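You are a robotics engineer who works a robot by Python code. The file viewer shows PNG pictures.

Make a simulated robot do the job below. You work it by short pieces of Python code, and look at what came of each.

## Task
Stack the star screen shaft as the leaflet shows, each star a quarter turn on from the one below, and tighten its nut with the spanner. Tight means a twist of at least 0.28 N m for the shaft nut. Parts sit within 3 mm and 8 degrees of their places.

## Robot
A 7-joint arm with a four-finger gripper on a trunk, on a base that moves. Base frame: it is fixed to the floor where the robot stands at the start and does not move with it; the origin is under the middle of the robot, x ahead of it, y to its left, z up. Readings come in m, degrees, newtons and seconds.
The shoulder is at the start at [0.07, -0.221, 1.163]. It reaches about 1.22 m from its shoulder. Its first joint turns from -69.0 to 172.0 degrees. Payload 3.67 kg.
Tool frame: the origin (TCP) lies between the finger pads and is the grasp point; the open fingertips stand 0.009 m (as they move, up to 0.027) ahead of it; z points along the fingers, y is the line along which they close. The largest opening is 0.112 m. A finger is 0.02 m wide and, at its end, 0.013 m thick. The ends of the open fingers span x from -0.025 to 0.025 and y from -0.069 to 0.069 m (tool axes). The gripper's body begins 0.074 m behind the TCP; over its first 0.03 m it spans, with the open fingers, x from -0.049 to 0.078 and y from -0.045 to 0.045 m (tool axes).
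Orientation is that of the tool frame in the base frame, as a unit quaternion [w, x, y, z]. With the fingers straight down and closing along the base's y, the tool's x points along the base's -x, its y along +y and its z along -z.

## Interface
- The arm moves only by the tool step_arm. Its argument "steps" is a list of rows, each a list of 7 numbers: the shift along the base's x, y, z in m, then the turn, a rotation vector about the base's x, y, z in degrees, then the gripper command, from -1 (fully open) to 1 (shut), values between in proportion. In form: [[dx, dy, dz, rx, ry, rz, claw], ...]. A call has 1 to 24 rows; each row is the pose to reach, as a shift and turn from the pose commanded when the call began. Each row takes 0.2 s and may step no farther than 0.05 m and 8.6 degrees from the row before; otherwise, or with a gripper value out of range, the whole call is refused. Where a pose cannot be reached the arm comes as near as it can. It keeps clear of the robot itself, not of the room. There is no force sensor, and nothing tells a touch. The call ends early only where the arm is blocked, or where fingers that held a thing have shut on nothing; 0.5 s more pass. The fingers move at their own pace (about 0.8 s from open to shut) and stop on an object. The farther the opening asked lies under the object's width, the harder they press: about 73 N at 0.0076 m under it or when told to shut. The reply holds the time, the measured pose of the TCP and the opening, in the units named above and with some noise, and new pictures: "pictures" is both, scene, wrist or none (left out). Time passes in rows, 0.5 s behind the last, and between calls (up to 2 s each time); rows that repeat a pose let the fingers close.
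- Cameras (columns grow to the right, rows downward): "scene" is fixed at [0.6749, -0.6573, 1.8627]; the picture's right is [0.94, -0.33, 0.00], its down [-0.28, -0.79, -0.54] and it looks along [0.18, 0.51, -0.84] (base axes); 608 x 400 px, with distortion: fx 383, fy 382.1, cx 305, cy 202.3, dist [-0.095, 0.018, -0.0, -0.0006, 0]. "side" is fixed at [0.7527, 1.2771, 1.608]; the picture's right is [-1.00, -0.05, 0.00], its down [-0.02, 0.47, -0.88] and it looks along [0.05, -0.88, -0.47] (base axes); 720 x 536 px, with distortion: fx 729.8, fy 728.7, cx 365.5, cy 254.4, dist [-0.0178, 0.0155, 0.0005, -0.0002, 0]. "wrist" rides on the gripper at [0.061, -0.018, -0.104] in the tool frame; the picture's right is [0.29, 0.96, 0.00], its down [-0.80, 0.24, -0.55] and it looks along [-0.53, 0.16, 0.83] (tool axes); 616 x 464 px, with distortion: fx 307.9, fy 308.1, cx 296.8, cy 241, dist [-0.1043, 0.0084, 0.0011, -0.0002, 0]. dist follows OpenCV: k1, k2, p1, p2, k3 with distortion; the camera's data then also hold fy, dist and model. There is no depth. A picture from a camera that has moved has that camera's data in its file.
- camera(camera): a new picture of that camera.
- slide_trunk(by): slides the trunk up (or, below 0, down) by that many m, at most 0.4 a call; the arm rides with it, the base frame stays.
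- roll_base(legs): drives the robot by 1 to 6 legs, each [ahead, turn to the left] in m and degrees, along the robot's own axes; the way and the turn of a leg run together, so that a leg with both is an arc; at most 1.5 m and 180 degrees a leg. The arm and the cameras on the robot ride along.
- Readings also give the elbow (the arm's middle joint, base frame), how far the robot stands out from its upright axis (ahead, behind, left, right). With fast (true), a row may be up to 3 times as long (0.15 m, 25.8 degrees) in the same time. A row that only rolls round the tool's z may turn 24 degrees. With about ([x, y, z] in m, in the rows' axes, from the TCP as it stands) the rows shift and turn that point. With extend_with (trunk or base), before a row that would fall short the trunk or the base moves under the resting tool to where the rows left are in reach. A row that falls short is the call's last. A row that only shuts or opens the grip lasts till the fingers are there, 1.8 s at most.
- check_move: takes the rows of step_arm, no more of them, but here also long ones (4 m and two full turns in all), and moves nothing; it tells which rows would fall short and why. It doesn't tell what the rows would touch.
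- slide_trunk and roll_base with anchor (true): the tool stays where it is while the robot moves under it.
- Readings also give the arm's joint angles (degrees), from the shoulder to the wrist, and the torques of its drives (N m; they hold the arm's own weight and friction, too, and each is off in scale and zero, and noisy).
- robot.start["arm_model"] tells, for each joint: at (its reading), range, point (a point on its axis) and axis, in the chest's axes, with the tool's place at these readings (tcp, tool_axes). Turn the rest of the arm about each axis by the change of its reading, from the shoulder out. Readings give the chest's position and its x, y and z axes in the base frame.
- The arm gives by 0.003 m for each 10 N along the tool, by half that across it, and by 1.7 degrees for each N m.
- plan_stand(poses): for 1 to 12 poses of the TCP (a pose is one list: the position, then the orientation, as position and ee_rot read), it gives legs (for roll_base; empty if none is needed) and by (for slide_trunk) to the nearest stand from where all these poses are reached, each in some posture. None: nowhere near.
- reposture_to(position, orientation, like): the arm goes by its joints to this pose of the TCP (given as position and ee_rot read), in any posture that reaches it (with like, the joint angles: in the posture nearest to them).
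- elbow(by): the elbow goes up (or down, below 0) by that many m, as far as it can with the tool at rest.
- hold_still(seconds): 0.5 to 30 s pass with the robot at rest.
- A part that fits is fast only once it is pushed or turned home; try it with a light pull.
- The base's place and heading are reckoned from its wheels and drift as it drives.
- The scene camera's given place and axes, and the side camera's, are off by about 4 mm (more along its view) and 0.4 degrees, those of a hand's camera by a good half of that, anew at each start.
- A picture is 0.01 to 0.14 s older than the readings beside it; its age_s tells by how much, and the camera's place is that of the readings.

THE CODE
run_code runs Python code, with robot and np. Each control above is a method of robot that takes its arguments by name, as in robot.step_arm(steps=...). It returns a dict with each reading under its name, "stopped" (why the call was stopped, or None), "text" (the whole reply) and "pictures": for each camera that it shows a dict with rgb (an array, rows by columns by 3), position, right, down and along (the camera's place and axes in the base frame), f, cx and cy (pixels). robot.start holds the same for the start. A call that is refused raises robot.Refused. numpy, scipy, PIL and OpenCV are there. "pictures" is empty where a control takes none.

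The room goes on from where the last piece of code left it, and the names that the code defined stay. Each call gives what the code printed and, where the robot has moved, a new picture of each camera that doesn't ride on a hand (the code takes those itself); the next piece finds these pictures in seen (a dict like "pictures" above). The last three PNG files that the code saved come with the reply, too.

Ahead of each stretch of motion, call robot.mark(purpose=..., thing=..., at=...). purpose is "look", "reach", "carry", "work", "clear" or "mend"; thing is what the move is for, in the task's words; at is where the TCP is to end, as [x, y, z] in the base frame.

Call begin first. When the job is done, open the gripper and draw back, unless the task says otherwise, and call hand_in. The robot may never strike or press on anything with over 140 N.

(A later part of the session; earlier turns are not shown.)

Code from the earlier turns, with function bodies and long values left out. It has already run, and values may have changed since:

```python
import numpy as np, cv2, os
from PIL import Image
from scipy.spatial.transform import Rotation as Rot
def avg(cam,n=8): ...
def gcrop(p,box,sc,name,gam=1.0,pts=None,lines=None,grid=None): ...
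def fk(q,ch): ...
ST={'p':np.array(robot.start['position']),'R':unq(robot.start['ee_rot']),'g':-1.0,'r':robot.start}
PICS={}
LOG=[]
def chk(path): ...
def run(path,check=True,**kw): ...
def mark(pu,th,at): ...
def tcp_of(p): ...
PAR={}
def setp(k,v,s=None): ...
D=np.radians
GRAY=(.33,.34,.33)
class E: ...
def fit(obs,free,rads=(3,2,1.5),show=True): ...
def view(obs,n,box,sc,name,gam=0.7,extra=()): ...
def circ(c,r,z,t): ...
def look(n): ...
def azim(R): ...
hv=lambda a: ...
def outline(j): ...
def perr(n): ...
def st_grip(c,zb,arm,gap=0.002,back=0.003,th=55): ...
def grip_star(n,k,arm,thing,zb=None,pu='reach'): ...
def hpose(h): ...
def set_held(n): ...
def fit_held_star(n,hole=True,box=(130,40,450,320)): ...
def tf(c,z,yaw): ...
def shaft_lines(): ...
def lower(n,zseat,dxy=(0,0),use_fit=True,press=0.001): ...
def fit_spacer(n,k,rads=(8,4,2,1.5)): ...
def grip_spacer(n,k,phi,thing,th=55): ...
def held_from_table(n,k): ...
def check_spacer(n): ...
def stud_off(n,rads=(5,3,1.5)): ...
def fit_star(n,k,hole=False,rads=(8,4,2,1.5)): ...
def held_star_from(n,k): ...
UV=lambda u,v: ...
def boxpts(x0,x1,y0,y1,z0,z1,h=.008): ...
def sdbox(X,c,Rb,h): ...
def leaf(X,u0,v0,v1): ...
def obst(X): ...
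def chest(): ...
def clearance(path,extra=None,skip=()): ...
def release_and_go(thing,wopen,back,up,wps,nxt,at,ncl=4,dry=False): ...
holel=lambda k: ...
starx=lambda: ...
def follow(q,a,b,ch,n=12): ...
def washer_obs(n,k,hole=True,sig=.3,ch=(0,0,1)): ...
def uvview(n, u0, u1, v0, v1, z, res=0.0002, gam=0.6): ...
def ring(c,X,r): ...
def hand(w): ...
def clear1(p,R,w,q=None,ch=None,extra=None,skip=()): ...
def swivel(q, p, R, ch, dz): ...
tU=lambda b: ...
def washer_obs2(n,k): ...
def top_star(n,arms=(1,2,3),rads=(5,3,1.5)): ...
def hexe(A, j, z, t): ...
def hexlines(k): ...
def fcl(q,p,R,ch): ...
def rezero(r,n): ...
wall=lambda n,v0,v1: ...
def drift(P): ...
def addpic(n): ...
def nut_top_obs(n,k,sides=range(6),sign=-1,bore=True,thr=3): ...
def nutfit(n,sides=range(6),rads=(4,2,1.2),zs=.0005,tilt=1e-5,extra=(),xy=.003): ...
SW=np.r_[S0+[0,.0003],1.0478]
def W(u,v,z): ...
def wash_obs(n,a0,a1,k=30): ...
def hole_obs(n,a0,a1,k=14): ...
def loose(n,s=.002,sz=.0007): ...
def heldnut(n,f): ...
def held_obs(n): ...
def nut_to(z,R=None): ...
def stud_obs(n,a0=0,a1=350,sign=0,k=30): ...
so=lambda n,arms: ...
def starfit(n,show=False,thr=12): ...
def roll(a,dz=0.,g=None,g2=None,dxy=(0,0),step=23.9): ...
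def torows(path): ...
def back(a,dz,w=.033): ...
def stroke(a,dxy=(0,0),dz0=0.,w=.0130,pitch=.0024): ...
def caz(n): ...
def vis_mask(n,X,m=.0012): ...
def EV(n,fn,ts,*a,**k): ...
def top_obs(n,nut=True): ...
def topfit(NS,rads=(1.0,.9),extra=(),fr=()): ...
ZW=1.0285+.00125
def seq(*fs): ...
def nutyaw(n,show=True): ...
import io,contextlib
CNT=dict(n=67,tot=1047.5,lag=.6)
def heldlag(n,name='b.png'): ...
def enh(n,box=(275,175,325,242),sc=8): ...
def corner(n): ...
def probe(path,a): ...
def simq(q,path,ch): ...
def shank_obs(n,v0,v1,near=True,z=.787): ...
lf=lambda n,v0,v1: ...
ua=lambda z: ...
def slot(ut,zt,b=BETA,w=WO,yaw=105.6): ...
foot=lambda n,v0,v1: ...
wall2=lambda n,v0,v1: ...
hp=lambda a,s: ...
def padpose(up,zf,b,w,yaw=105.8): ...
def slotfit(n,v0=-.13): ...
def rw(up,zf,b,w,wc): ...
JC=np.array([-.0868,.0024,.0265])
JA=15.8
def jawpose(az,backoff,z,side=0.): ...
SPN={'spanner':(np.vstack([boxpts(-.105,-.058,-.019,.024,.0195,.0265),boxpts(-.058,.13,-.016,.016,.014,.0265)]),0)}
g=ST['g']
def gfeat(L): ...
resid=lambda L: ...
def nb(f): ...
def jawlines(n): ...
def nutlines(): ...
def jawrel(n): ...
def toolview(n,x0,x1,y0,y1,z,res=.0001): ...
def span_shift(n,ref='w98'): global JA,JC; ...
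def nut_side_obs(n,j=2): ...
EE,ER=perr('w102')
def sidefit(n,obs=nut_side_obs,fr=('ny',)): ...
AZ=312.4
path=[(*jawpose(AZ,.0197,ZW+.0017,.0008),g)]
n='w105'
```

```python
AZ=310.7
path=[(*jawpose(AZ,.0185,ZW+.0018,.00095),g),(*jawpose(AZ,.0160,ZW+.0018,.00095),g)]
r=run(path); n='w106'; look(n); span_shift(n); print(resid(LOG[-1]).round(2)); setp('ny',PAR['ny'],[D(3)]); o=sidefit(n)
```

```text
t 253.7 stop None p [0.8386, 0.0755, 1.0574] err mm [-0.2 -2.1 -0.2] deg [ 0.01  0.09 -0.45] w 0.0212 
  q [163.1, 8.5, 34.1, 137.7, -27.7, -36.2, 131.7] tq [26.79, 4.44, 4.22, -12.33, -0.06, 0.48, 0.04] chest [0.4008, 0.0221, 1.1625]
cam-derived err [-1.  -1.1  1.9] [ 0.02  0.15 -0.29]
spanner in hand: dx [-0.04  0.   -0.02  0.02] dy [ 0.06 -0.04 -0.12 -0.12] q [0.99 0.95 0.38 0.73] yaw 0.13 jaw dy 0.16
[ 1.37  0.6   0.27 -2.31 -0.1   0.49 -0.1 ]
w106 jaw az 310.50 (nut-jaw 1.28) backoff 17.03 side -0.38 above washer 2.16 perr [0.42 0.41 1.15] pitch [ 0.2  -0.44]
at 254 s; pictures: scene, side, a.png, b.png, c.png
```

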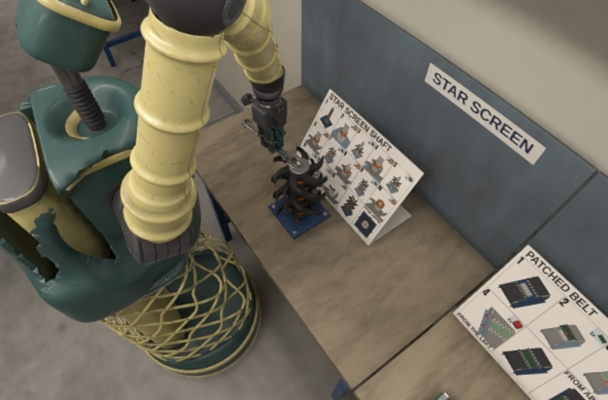

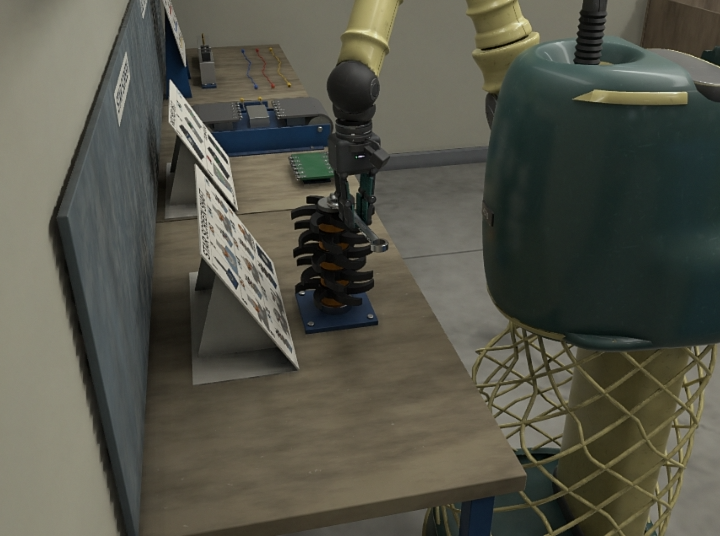

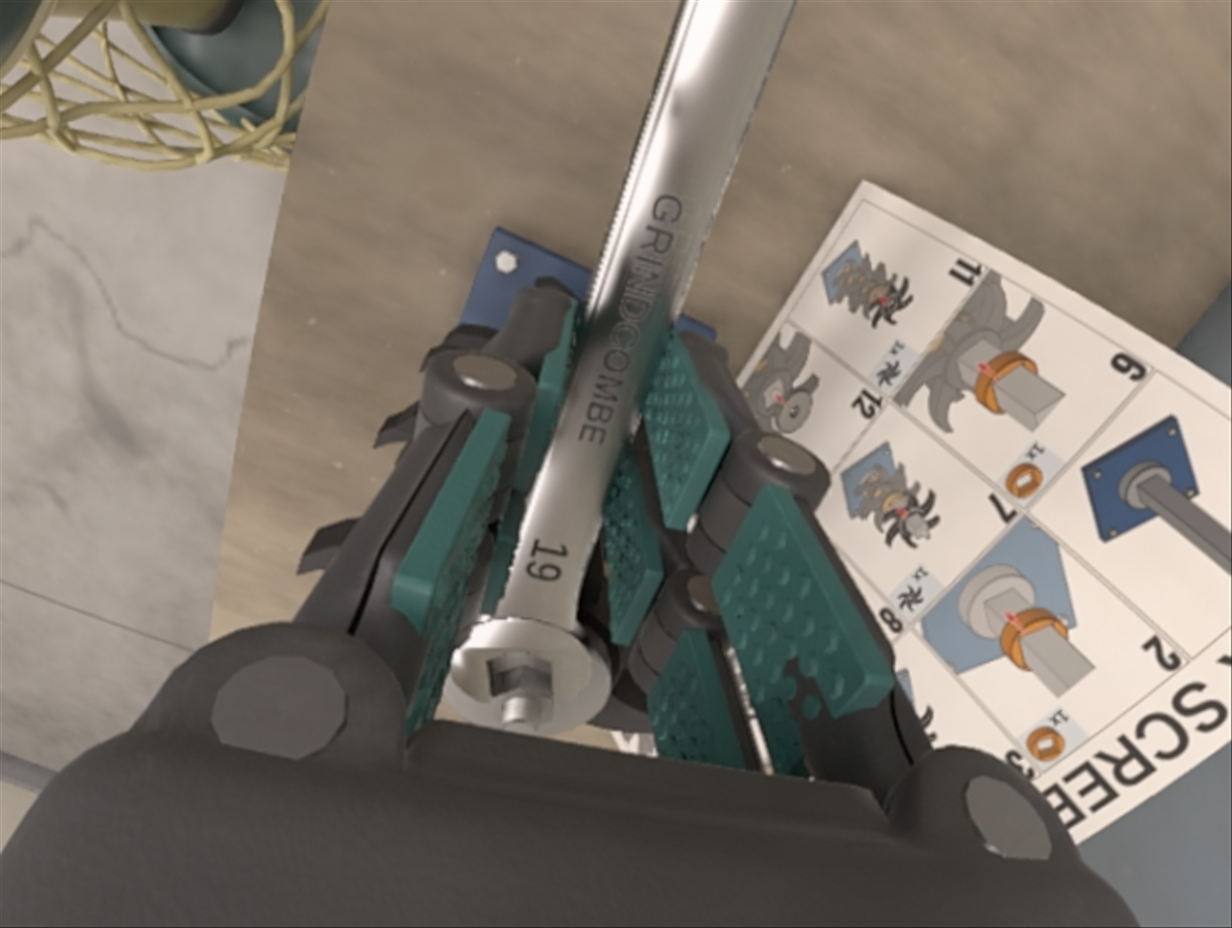

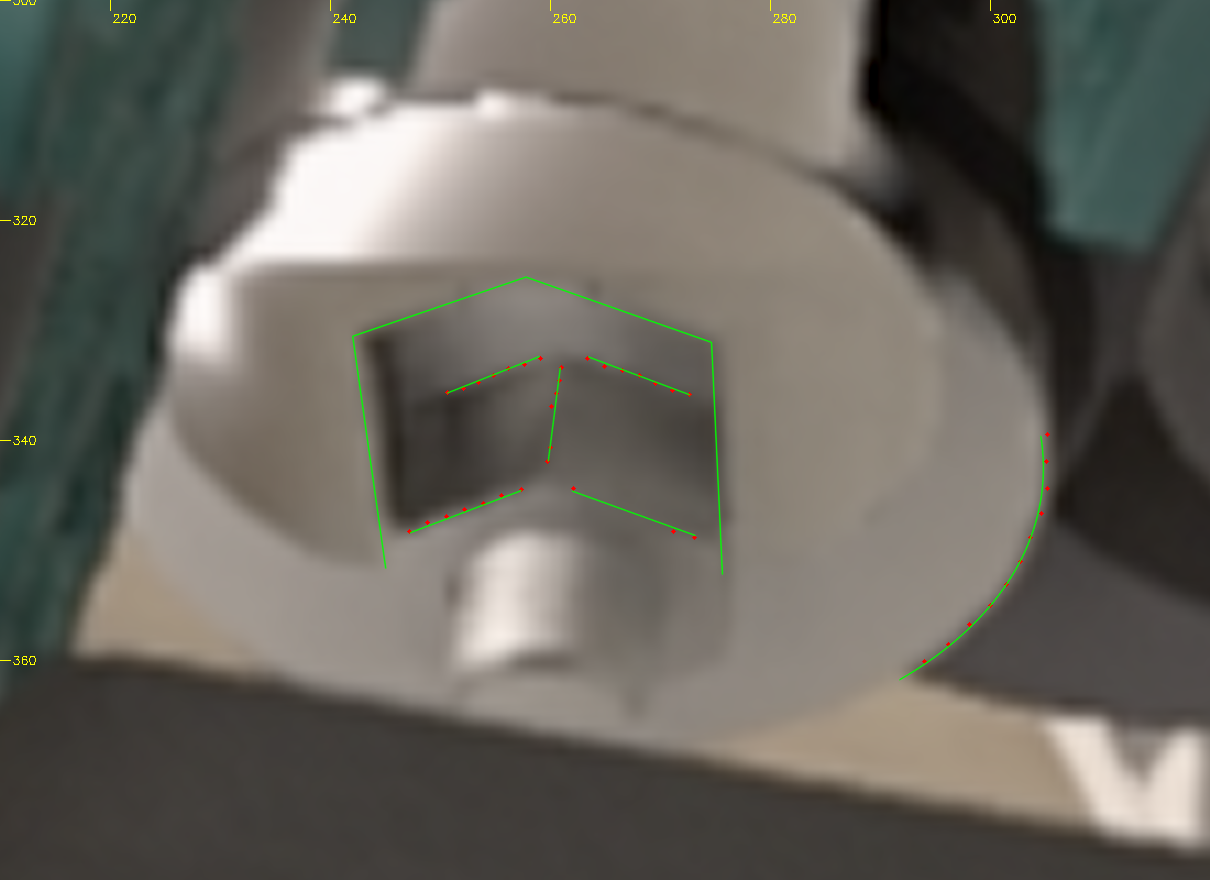

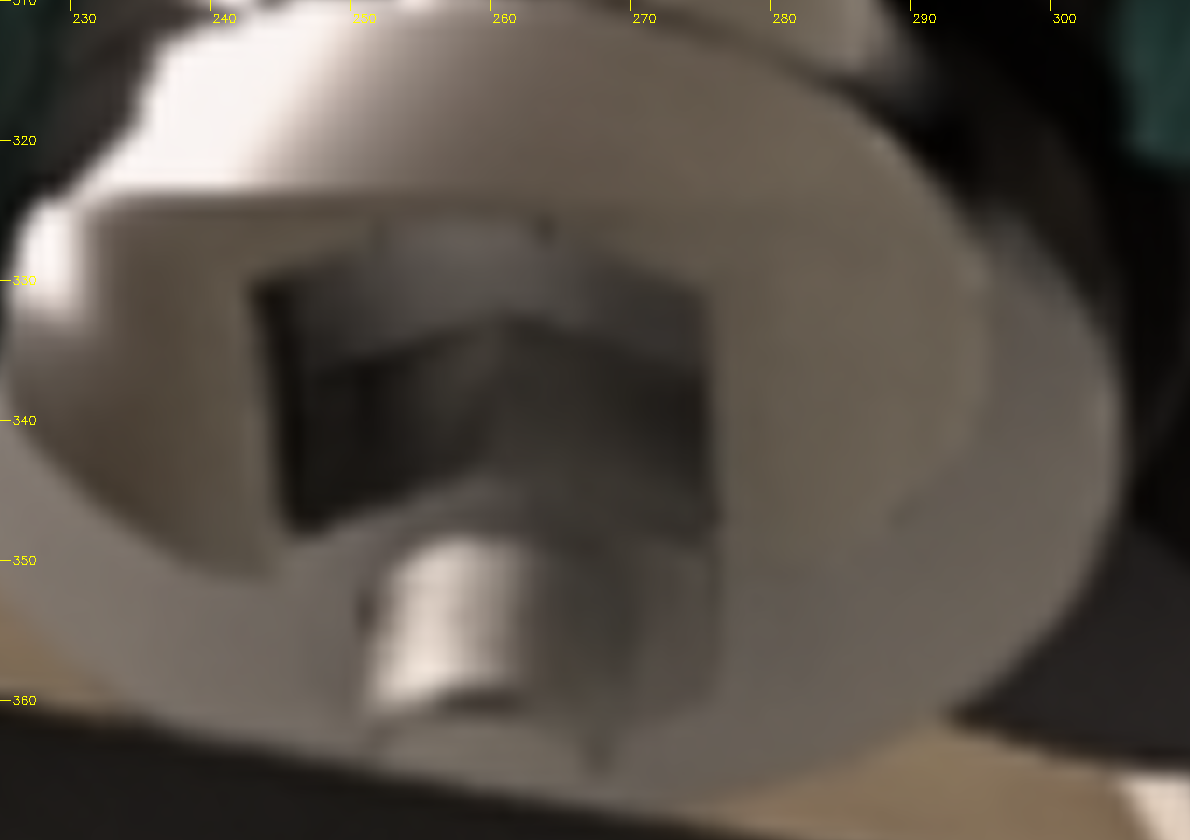

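```python
AZ=311.3; SIDE=.0011; ZJ=ZW+.0016
path=[(*jawpose(AZ,b,ZJ,SIDE),g) for b in(.012,.007,.003,.0004)]
r=run(path); n='w107'; look(n); span_shift(n); print(resid(LOG[-1]).round(2))
def seated_obs(n):
    a=caz(n)
    return [E(n,lambda A,t:circ(SW[:2]+A['wb'][:2],A['wb'][2]-.0003,ZW-.0007,t),D(a+np.linspace(-150,-85,12)),GRAY,-1,10),E(n,lambda A,t:circ(SW[:2]+A['wb'][:2],A['wb'][2]-.0008,ZW-.0003,t),D(a+np.linspace(150,205,10)),GRAY,0,10),
   E(n,lambda A,t:circ(SW,.005,1.0473,t),D(a+np.linspace(-50,50,9)),GRAY,-1,5)]+[E(n,nb(lambda A,t,j=j:hexe(A,j,.0096,t)),np.linspace(.15,.85,7),GRAY,0,3) for j in(1,2)]
o=sidefit(n,seated_obs)
PICS['SD27']=avg('side',6); PICS['SC27']=avg('scene',6); Image.fromarray(np.hstack([gcrop(PICS['SD27'],(305,175,375,235),9,None,.7),gcrop(PICS['SC27'],(275,140,320,185),12,None,.7)])).save('a.png')
```

```text
t 254.7 stop None p [0.8472, 0.0629, 1.0582] err mm [-1.  -2.6  0.8] deg [-0.19  0.21 -0.69] w 0.0212 
  q [163.0, 9.5, 32.3, 137.6, -28.5, -36.7, 130.0] tq [27.92, 3.88, 2.8, -11.99, -0.9, 0.63, -0.32] chest [0.4004, 0.0223, 1.1625]
cam-derived err [-1.3 -1.7  1.8] [-0.2   0.31 -0.58]
spanner in hand: dx [-0.06  0.   -0.02  0.02] dy [ 0.06 -0.04 -0.12 -0.14] q [0.99 0.95 0.49 0.81] yaw 0.14 jaw dy 0.17
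[ 2.14  0.71 -1.29 -2.01 -0.94  0.65 -0.46]
w107 jaw az 310.83 (nut-jaw 0.49) backoff 0.03 side -0.61 above washer 0.52 perr [ 1.47 -0.67 -0.41] pitch [ 0.11 -0.67]
at 255 s; pictures: scene, side, b.png, c.png, a.png
```

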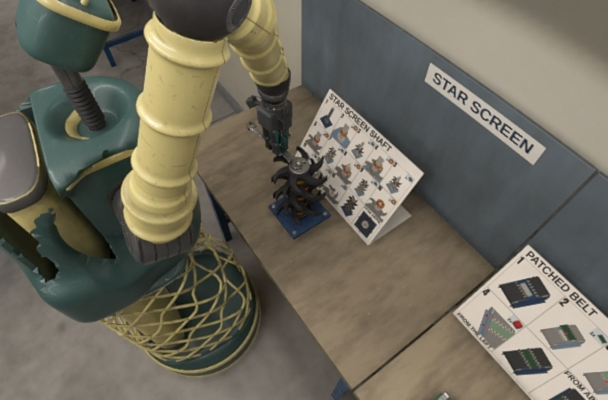

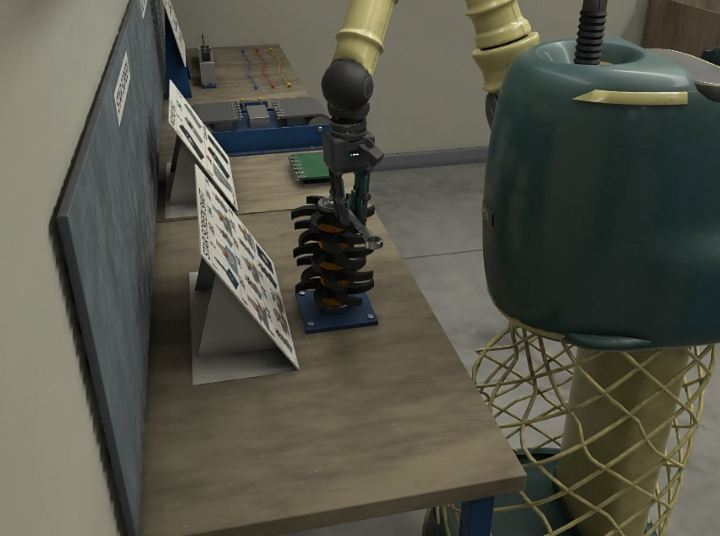

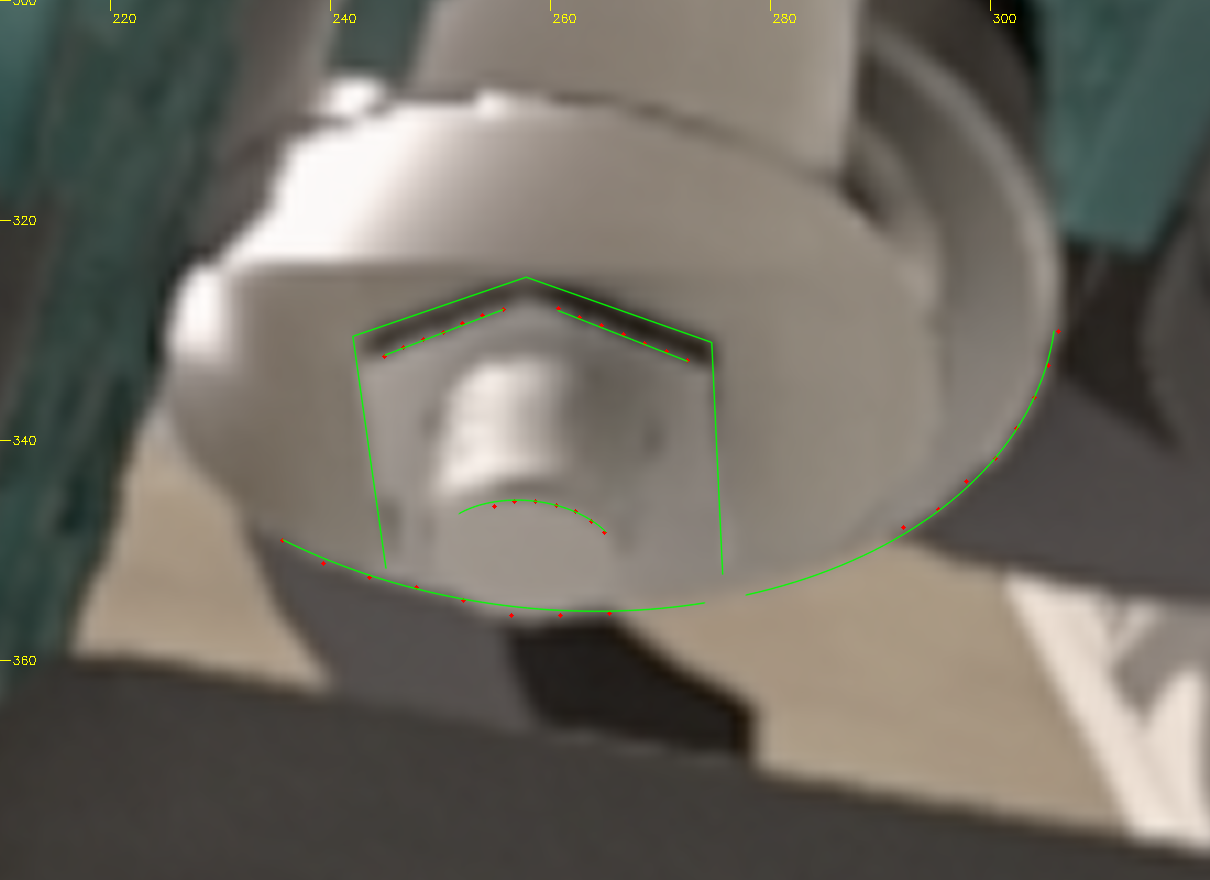

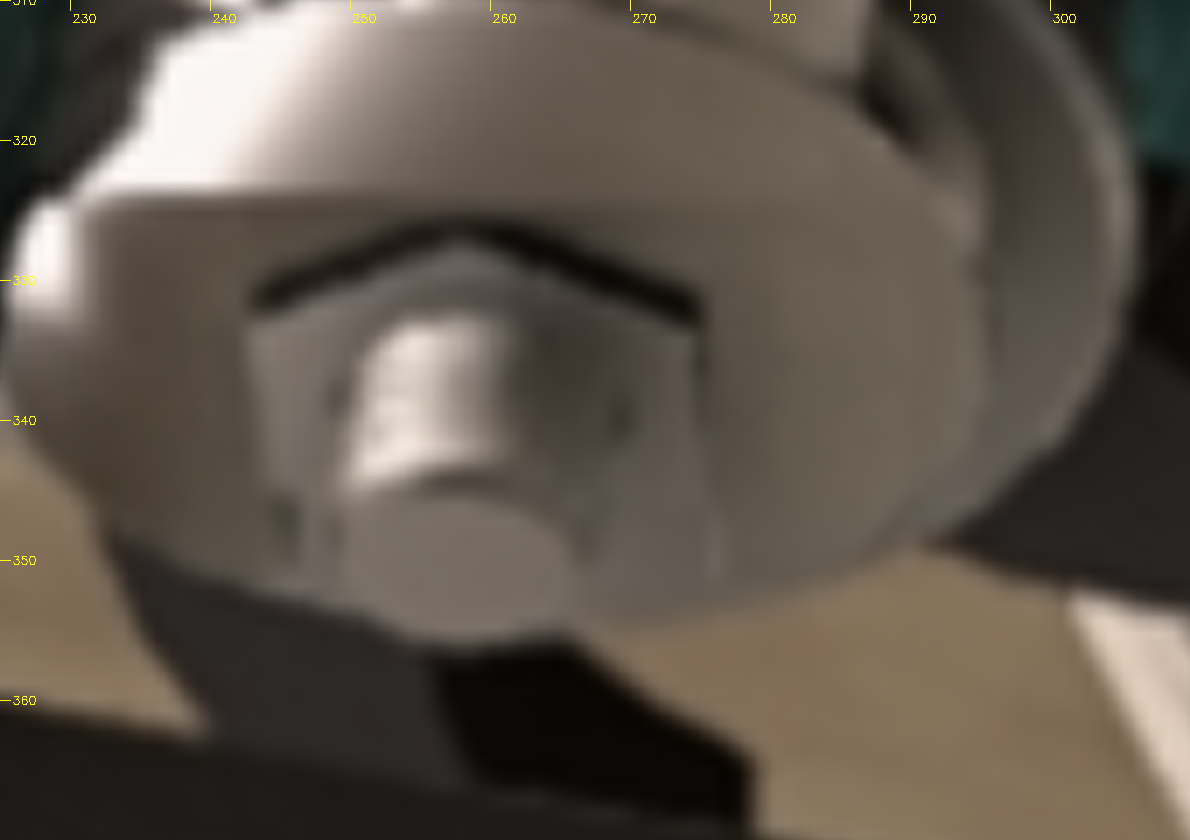

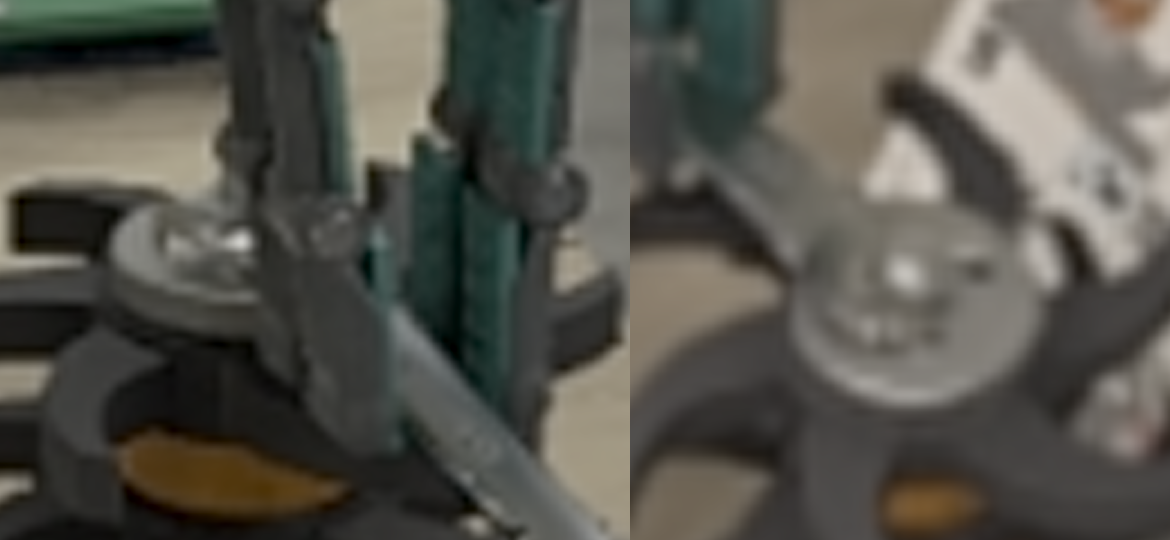

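```python
def wrench(L):
    q=np.array(L['joint angles']); ch=(np.array(L['chest position']),np.array(L['chest axes']).T); P,R,pts,ax=fk(q,ch); c=P+R@(JC-[0,0,.0034])
    Jt=np.c_[np.cross(ax,c-pts),ax]; s=np.array([1.1,.56,.84,.75,.10,.14,.09]); pr=np.array([50,50,8,.08,.08,10])
    A=np.vstack([Jt/s[:,None],np.diag(1/pr)]); C=np.linalg.inv(A.T@A); w_=C@A.T@np.r_[resid(L)/s,np.zeros(6)]; az=azim(R)+180+JA
    return 'F in %.1f side %.1f z %.1f  twist cw %.2f +- %.2f'%(w_[:3]@hv(az),w_[:3]@hv(az+90),w_[2],-w_[5],np.sqrt(C[5,5])),-w_[5],w_[:3]@hv(az+90)
for L in LOG[-7:]: print(L['clock'],wrench(L)[0])
CNT['n']=107; IMS=[]
def turn(da,ds=0.,b=.0002):
    global AZ,SIDE
    n_=max(1,int(np.ceil(abs(da)/4))); path=[(*jawpose(AZ-da*s,b,ZJ,SIDE+ds*s),g) for s in np.arange(1,n_+1)/n_]
    with contextlib.redirect_stdout(io.StringIO()):
        r=run(path); AZ-=da; SIDE+=ds; CNT['n']+=1; n='w%d'%CNT['n']; look(n)
    IMS.append(gcrop(PICS[n],(228,315,298,365),5,None,1.1)); t,T,Fs=wrench(LOG[-1])
    print(n,'AZ %.1f'%AZ,t,'yaw lag %.2f'%np.degrees(Rot.from_matrix(tcp_of(PICS[n])[1]@ST['R'].T).as_rotvec()[2]),'w',r['gripper_width'],'q7',r['joint angles'][6],'t',r['clock']); return T,Fs
mark('work','shaft nut',jawpose(AZ-20,0,ZJ,SIDE)[0])
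T,Fs=turn(3,.0007); k=0
while T<.3 and k<5: T,Fs=turn(3,float(np.clip(-Fs*.00008,-.0003,.0003))); k+=1
Image.fromarray(np.hstack(IMS[-3:])).save('b.png')
```

```text
249.9 F in -0.1 side 0.2 z 1.7  twist cw 0.04 +- 0.12
250.8 F in 0.1 side 0.4 z 2.3  twist cw 0.15 +- 0.12
251.7 F in 9.1 side -0.9 z 2.4  twist cw -0.10 +- 0.12
252.2 F in 9.3 side -0.4 z 1.2  twist cw 0.05 +- 0.12
252.9 F in 0.0 side 0.4 z 0.4  twist cw -0.05 +- 0.12
253.7 F in -1.2 side 2.3 z 2.7  twist cw 0.10 +- 0.12
254.7 F in 2.7 side 3.9 z 0.3  twist cw -0.05 +- 0.12
w108 AZ 308.3 F in 2.4 side 4.7 z 1.9  twist cw -0.01 +- 0.12 yaw lag -0.83 w 0.0212 q7 131.7 t 255.3
w109 AZ 305.3 F in 2.2 side 3.4 z 1.0  twist cw -0.10 +- 0.12 yaw lag -0.51 w 0.0212 q7 133.1 t 255.9
w110 AZ 302.3 F in 1.3 side 2.5 z 3.0  twist cw -0.05 +- 0.12 yaw lag -0.33 w 0.0212 q7 135.2 t 256.5
w111 AZ 299.3 F in -2.7 side 4.2 z 1.1  twist cw -0.08 +- 0.12 yaw lag -0.37 w 0.0212 q7 136.7 t 257.0
w112 AZ 296.3 F in 0.3 side 2.5 z 1.6  twist cw -0.12 +- 0.12 yaw lag -0.32 w 0.0212 q7 138.1 t 257.6
w113 AZ 293.3 F in -0.8 side 4.7 z 1.7  twist cw 0.06 +- 0.12 yaw lag -0.18 w 0.0212 q7 139.6 t 258.0
at 258 s; pictures: scene, side, a.png, b.png
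```

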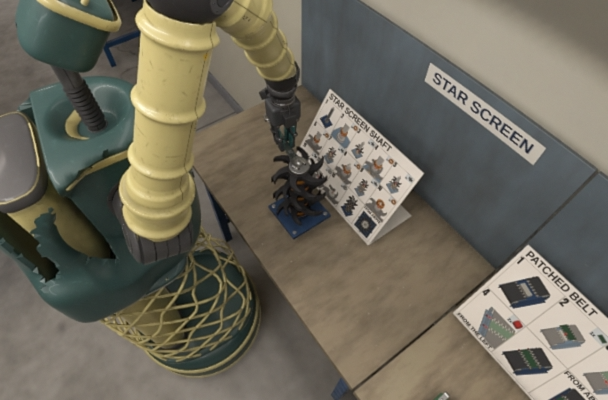

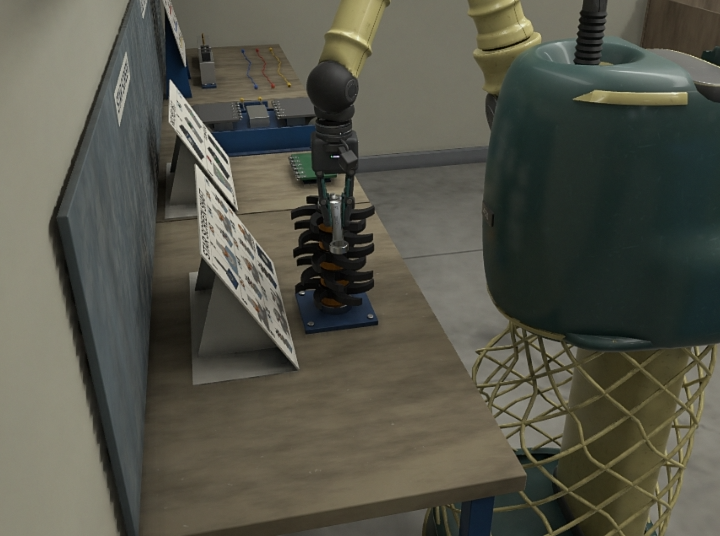

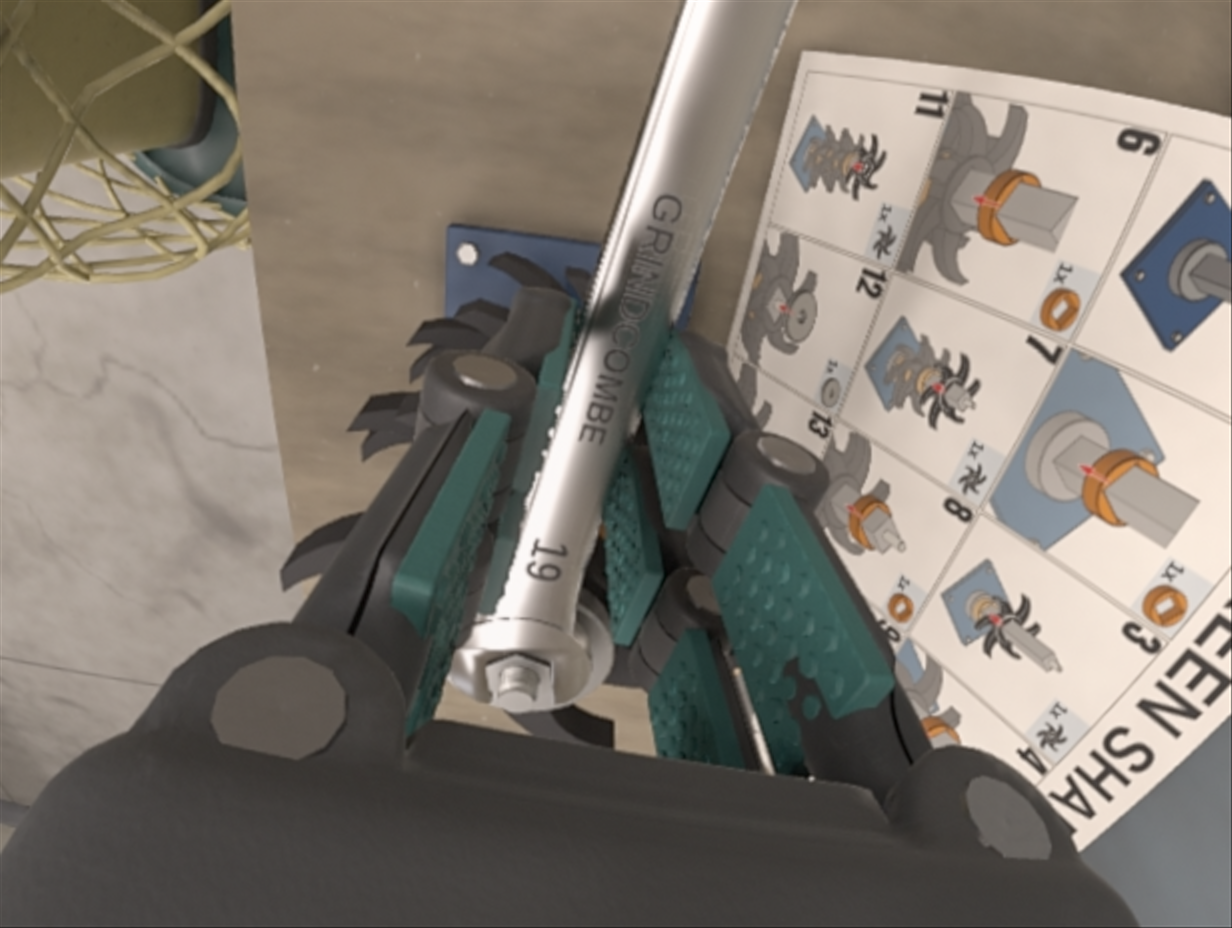

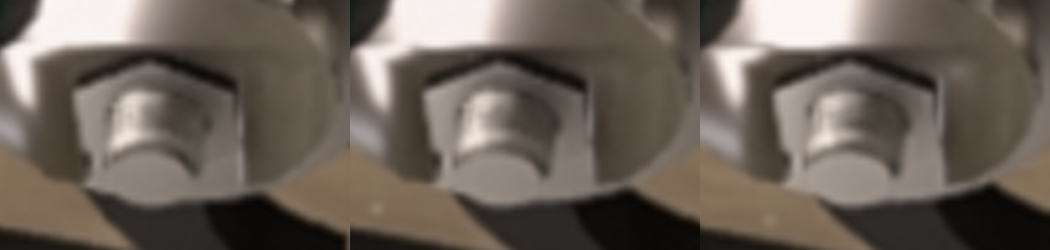

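```python
k=0; T=0
while T<.28 and k<12 and ST['r']['joint angles'][6]<160: T,Fs=turn(3.5,float(np.clip(-Fs*.0001,-.0004,.0004))); k+=1
Image.fromarray(np.hstack(IMS[-3:])).save('b.png'); print(ST['r']['joint angles'],ST['r']['elbow'],SIDE)
```

```text
w114 AZ 289.8 F in 1.5 side 3.7 z 2.7  twist cw -0.08 +- 0.12 yaw lag -0.20 w 0.0212 q7 142.0 t 258.7
w115 AZ 286.3 F in -3.4 side 4.1 z 1.4  twist cw 0.11 +- 0.12 yaw lag 0.12 w 0.0212 q7 143.5 t 259.1
w116 AZ 282.8 F in -2.9 side 0.5 z 1.7  twist cw 0.20 +- 0.12 yaw lag 0.41 w 0.0212 q7 145.1 t 259.9
w117 AZ 279.3 F in 0.7 side -0.7 z 1.6  twist cw 0.23 +- 0.13 yaw lag 0.44 w 0.0212 q7 146.7 t 260.6
w118 AZ 275.8 F in 2.6 side -2.8 z 3.3  twist cw 0.22 +- 0.13 yaw lag 0.35 w 0.0212 q7 149.5 t 261.2
w119 AZ 272.3 F in -0.2 side -1.7 z 1.6  twist cw 0.20 +- 0.13 yaw lag 0.08 w 0.0212 q7 151.2 t 261.9
w120 AZ 268.8 F in 1.7 side -1.9 z 2.3  twist cw 0.27 +- 0.13 yaw lag 0.45 w 0.0212 q7 152.6 t 262.3
w121 AZ 265.3 F in 5.7 side -1.8 z 1.2  twist cw 0.18 +- 0.13 yaw lag 0.12 w 0.0212 q7 154.4 t 263.1
w122 AZ 261.8 F in 2.9 side 1.1 z 0.7  twist cw 0.26 +- 0.13 yaw lag 0.33 w 0.0212 q7 155.9 t 263.7
w123 AZ 258.3 F in 2.4 side -1.1 z 1.7  twist cw 0.31 +- 0.13 yaw lag 0.43 w 0.0212 q7 158.4 t 264.4
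[163.2, 0.0, 21.6, 129.8, -10.6, -35.1, 158.4] [0.6885, -0.1296, 1.6536] 8.672975140451173e-05
at 264 s; pictures: scene, side, a.png, b.png
```

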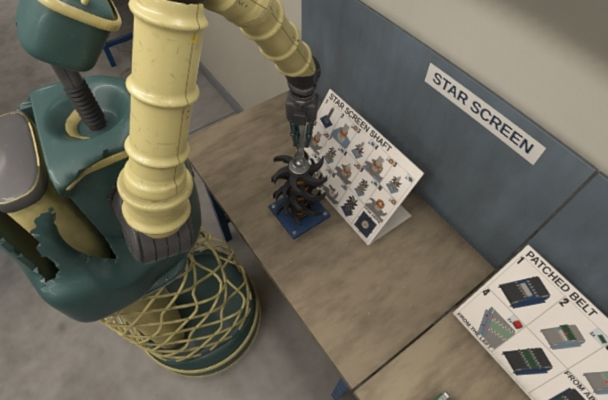

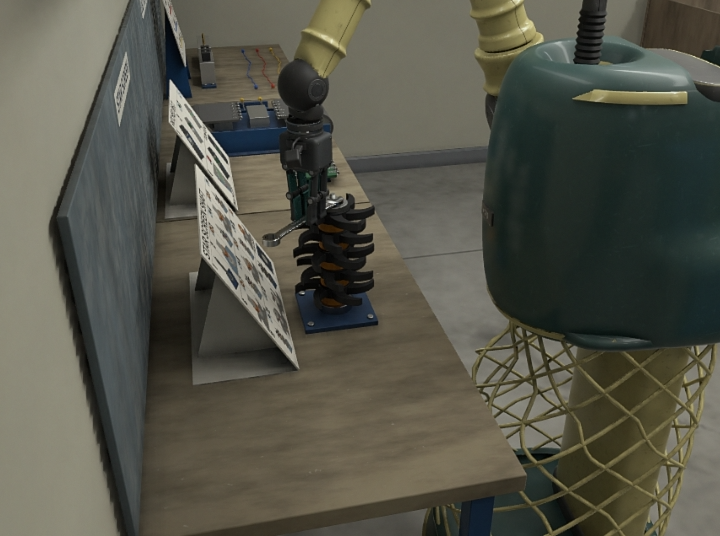

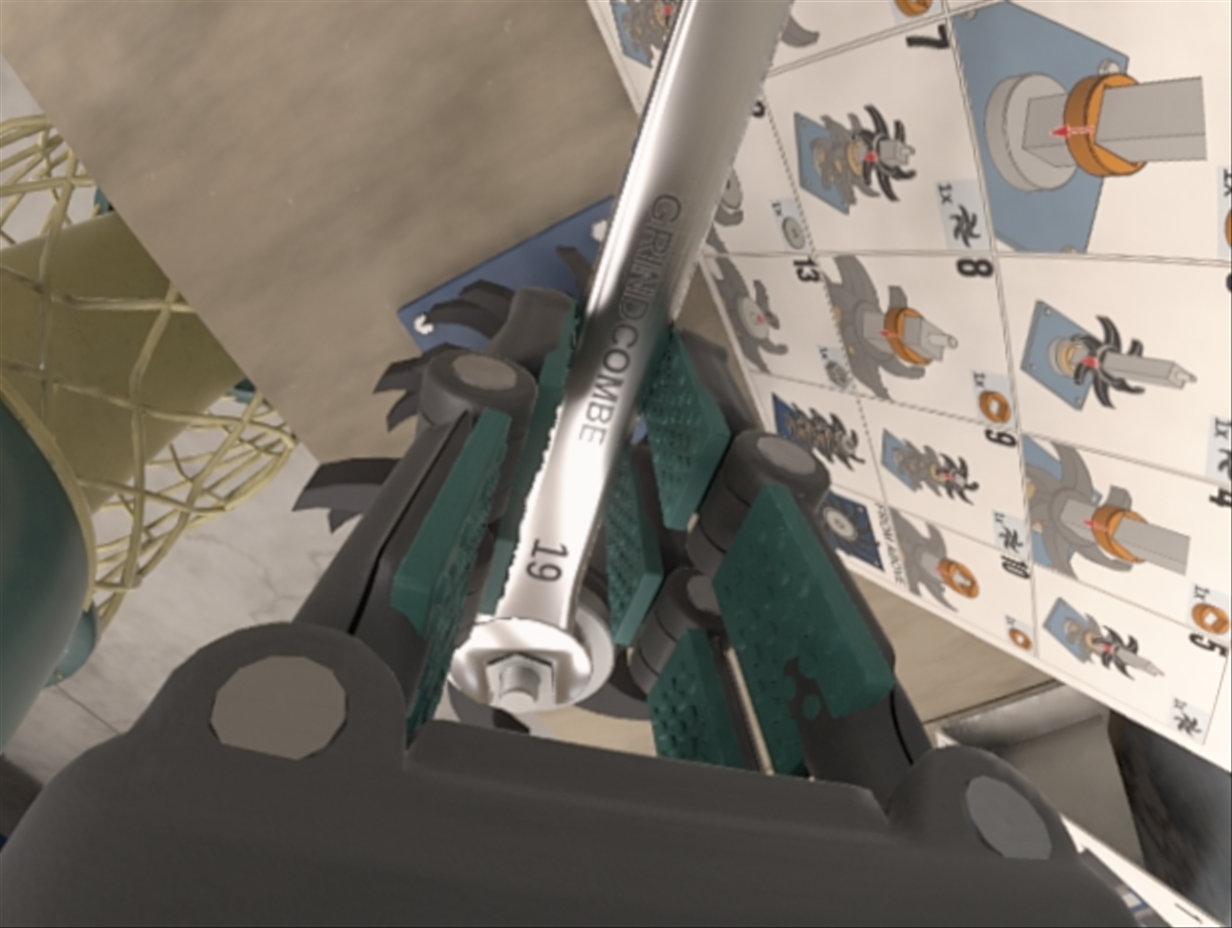

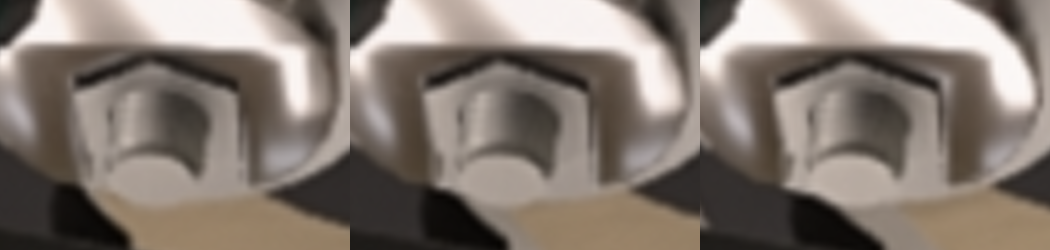

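```python
q=np.array(ST['r']['joint angles']); ch=chest()
for da in (10,20,30,40,50):
    path=[(*jawpose(AZ-a,.0002,ZJ,SIDE),g) for a in np.arange(2.5,da+.1,2.5)]; print(da,chk(path)[:150]); clearance(path,SPN,skip=('shaft','stack','nb'))
span_shift('w123'); gcrop(PICS['w123'],(225,310,310,370),14,'c.png',1.1,grid=10);
```

```text
10 every row is in reach
{'leaf': (0.0525, 'spanner', 3), 'wall': (0.1953, 'spanner', 3)} [163.  -2.  19. 128.  -6. -35. 163.]
20 every row is in reach
{'leaf': (0.0372, 'spanner', 7), 'wall': (0.1777, 'spanner', 7)} [163.  -4.  16. 128.  -1. -36. 167.]
30 every row is in reach
{'leaf': (0.0273, 'spanner', 11), 'wall': (0.1661, 'spanner', 11)} [164.  -6.  12. 127.   5. -36. 169.]
40 every row is in reach
{'leaf': (0.0228, 'spanner', 15), 'wall': (0.161, 'spanner', 15)} [164. -10.   9. 127.  12. -36. 171.]
50 every row is in reach
{'leaf': (0.0223, 'spanner', 19), 'wall': (0.1604, 'spanner', 19)} [164. -13.   5. 127.  20. -38. 172.]
spanner in hand: dx [-0.1   0.02  0.06  0.02] dy [ 0.16 -0.14 -0.18 -0.34] q [0.99 0.86 0.81 0.49] yaw 0.33 jaw dy 0.41
at 264 s; pictures: scene, side, c.png
```

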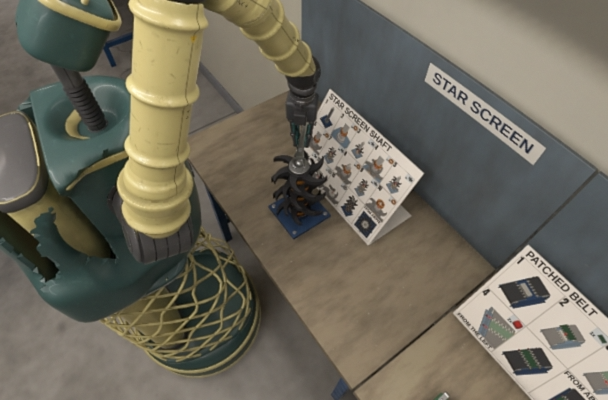

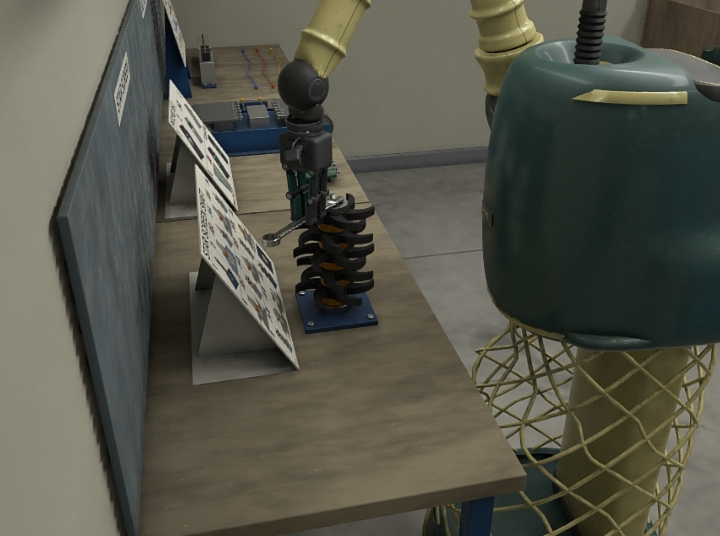

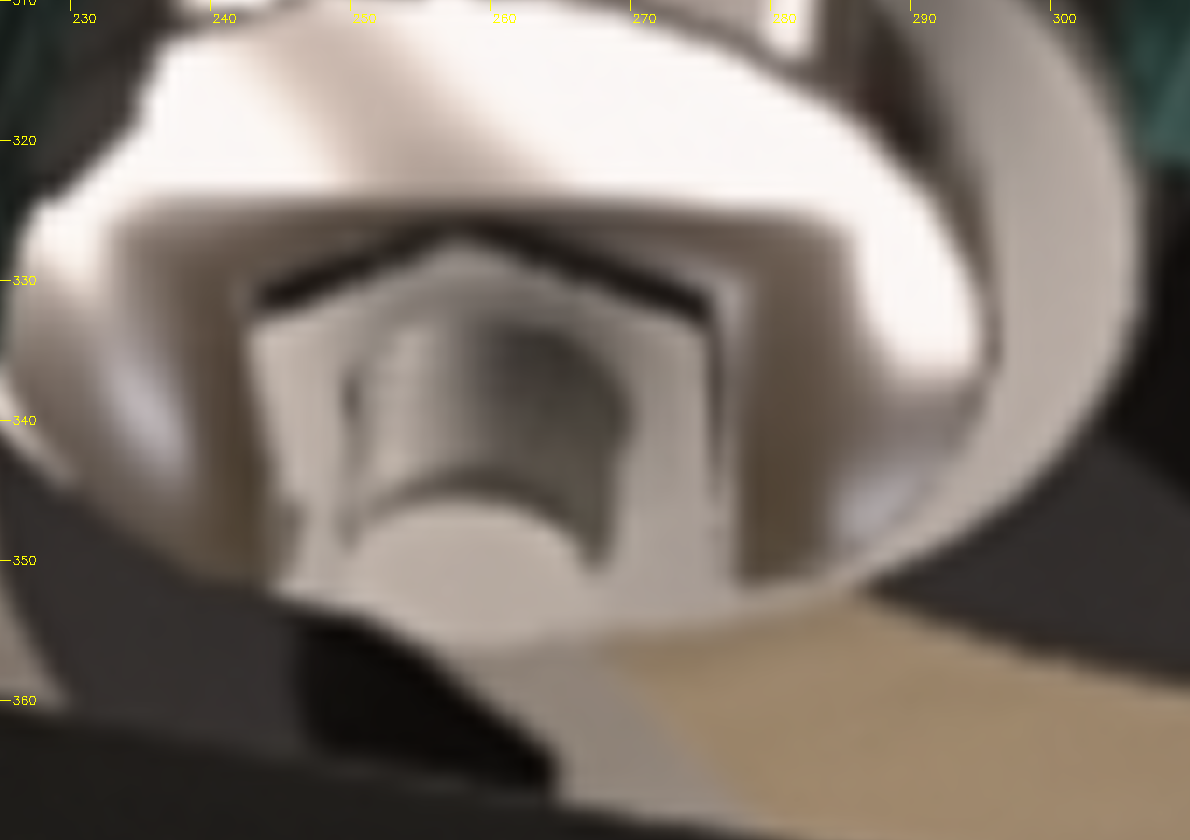

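```python
span_shift('w107')
k=0; T=0
while T<.55 and k<9: T,Fs=turn(3.5,float(np.clip(-Fs*.0001,-.0004,.0004))); k+=1
Image.fromarray(np.hstack(IMS[-3:])).save('b.png'); print(ST['r']['joint angles'],ST['r']['elbow'],SIDE)
```

```text
spanner in hand: dx [-0.06  0.   -0.02  0.02] dy [ 0.06 -0.04 -0.12 -0.14] q [0.99 0.95 0.49 0.81] yaw 0.14 jaw dy 0.17
w124 AZ 254.8 F in 4.5 side 2.6 z 1.8  twist cw 0.60 +- 0.13 yaw lag 0.44 w 0.0212 q7 157.9 t 265.1
[163.7, -1.6, 20.1, 129.3, -7.0, -35.1, 157.9] [0.6865, -0.1208, 1.6529] 0.00020112977405307482
at 265 s; pictures: scene, side, a.png, b.png
```

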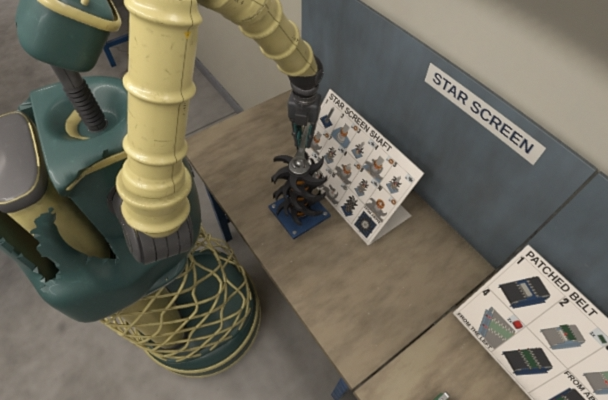

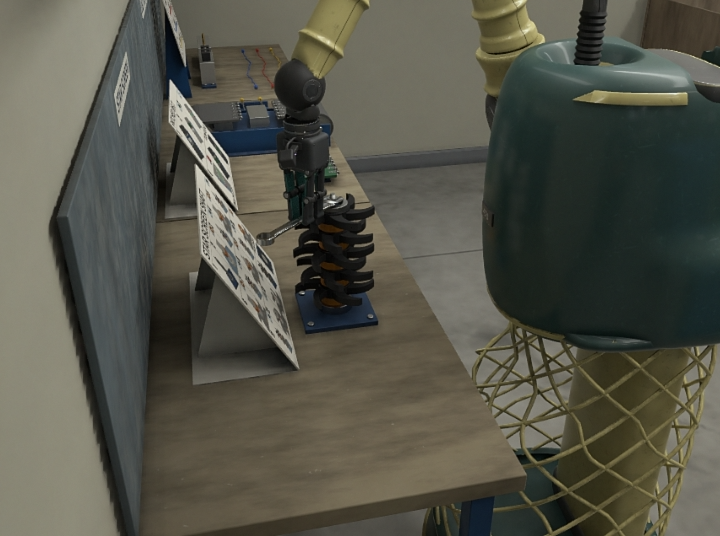

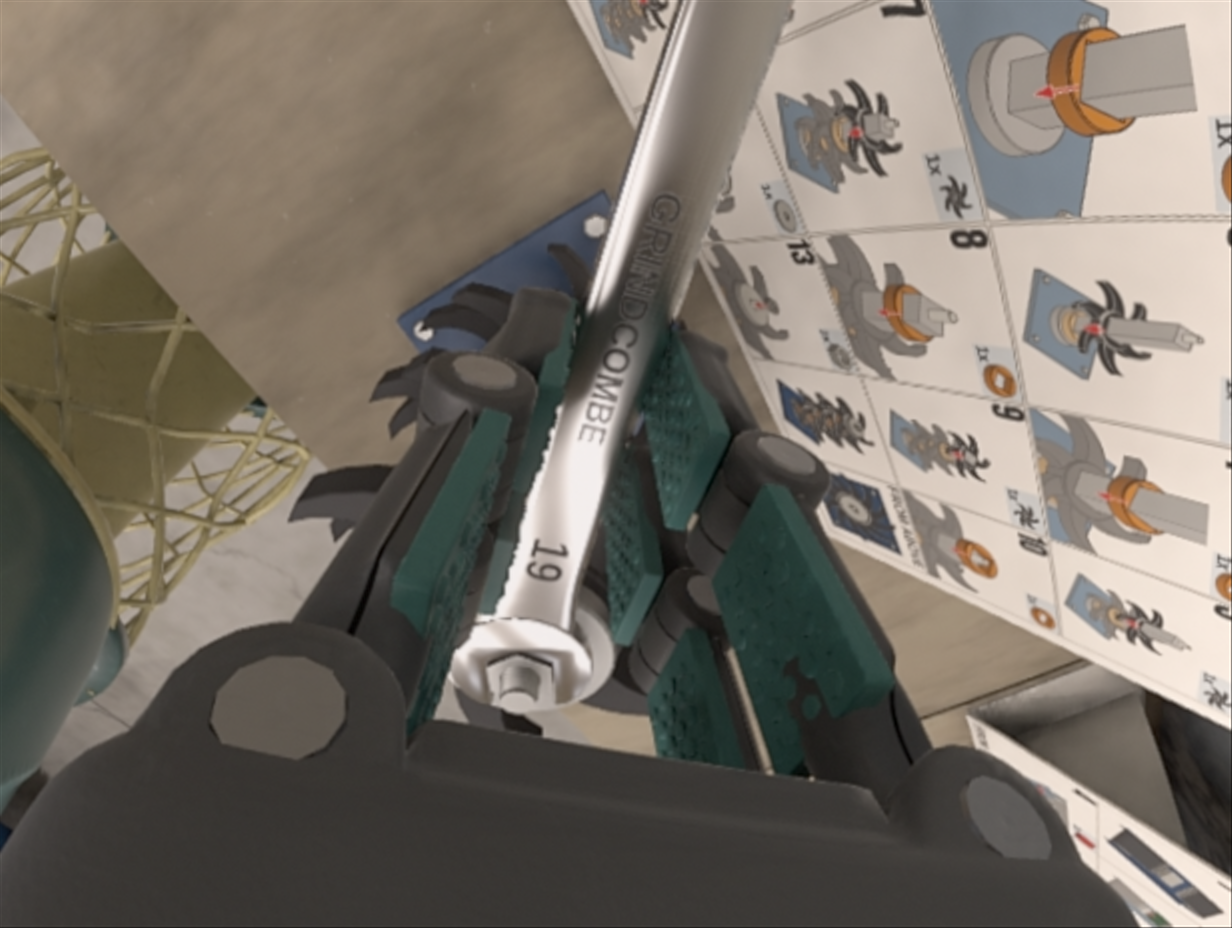

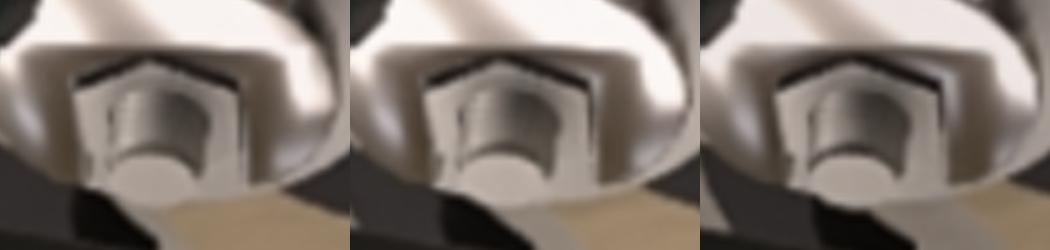

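```python
k=0; Ts=[.31,.6]
while k<10 and Ts[-1]<.85 and np.mean(Ts[-3:])<.62:
    T,Fs=turn(2.5 if k==0 else 3,float(np.clip(-Fs*.00005,-.0002,.0002))); Ts.append(T); k+=1
Image.fromarray(np.hstack(IMS[-3:])).save('b.png'); print(ST['r']['joint angles'],ST['r']['elbow'],SIDE); span_shift('w%d'%CNT['n']); span_shift('w107')
```

```text
w125 AZ 252.3 F in 4.7 side 0.9 z 1.4  twist cw 0.49 +- 0.13 yaw lag 0.42 w 0.0212 q7 157.6 t 265.8
w126 AZ 249.3 F in 3.7 side 2.0 z 3.2  twist cw 0.80 +- 0.13 yaw lag 0.75 w 0.0212 q7 157.0 t 266.3
[164.2, -3.9, 17.7, 129.0, -1.6, -34.7, 157.0] [0.6765, -0.1009, 1.653] 2.4572708027462127e-05
spanner in hand: dx [-0.12 -0.04  0.04  0.02] dy [ 0.24 -0.2  -0.34 -0.6 ] q [0.99 0.96 0.83 0.47] yaw 0.56 jaw dy 0.68
spanner in hand: dx [-0.06  0.   -0.02  0.02] dy [ 0.06 -0.04 -0.12 -0.14] q [0.99 0.95 0.49 0.81] yaw 0.14 jaw dy 0.17
at 266 s; pictures: scene, side, a.png, b.png
```

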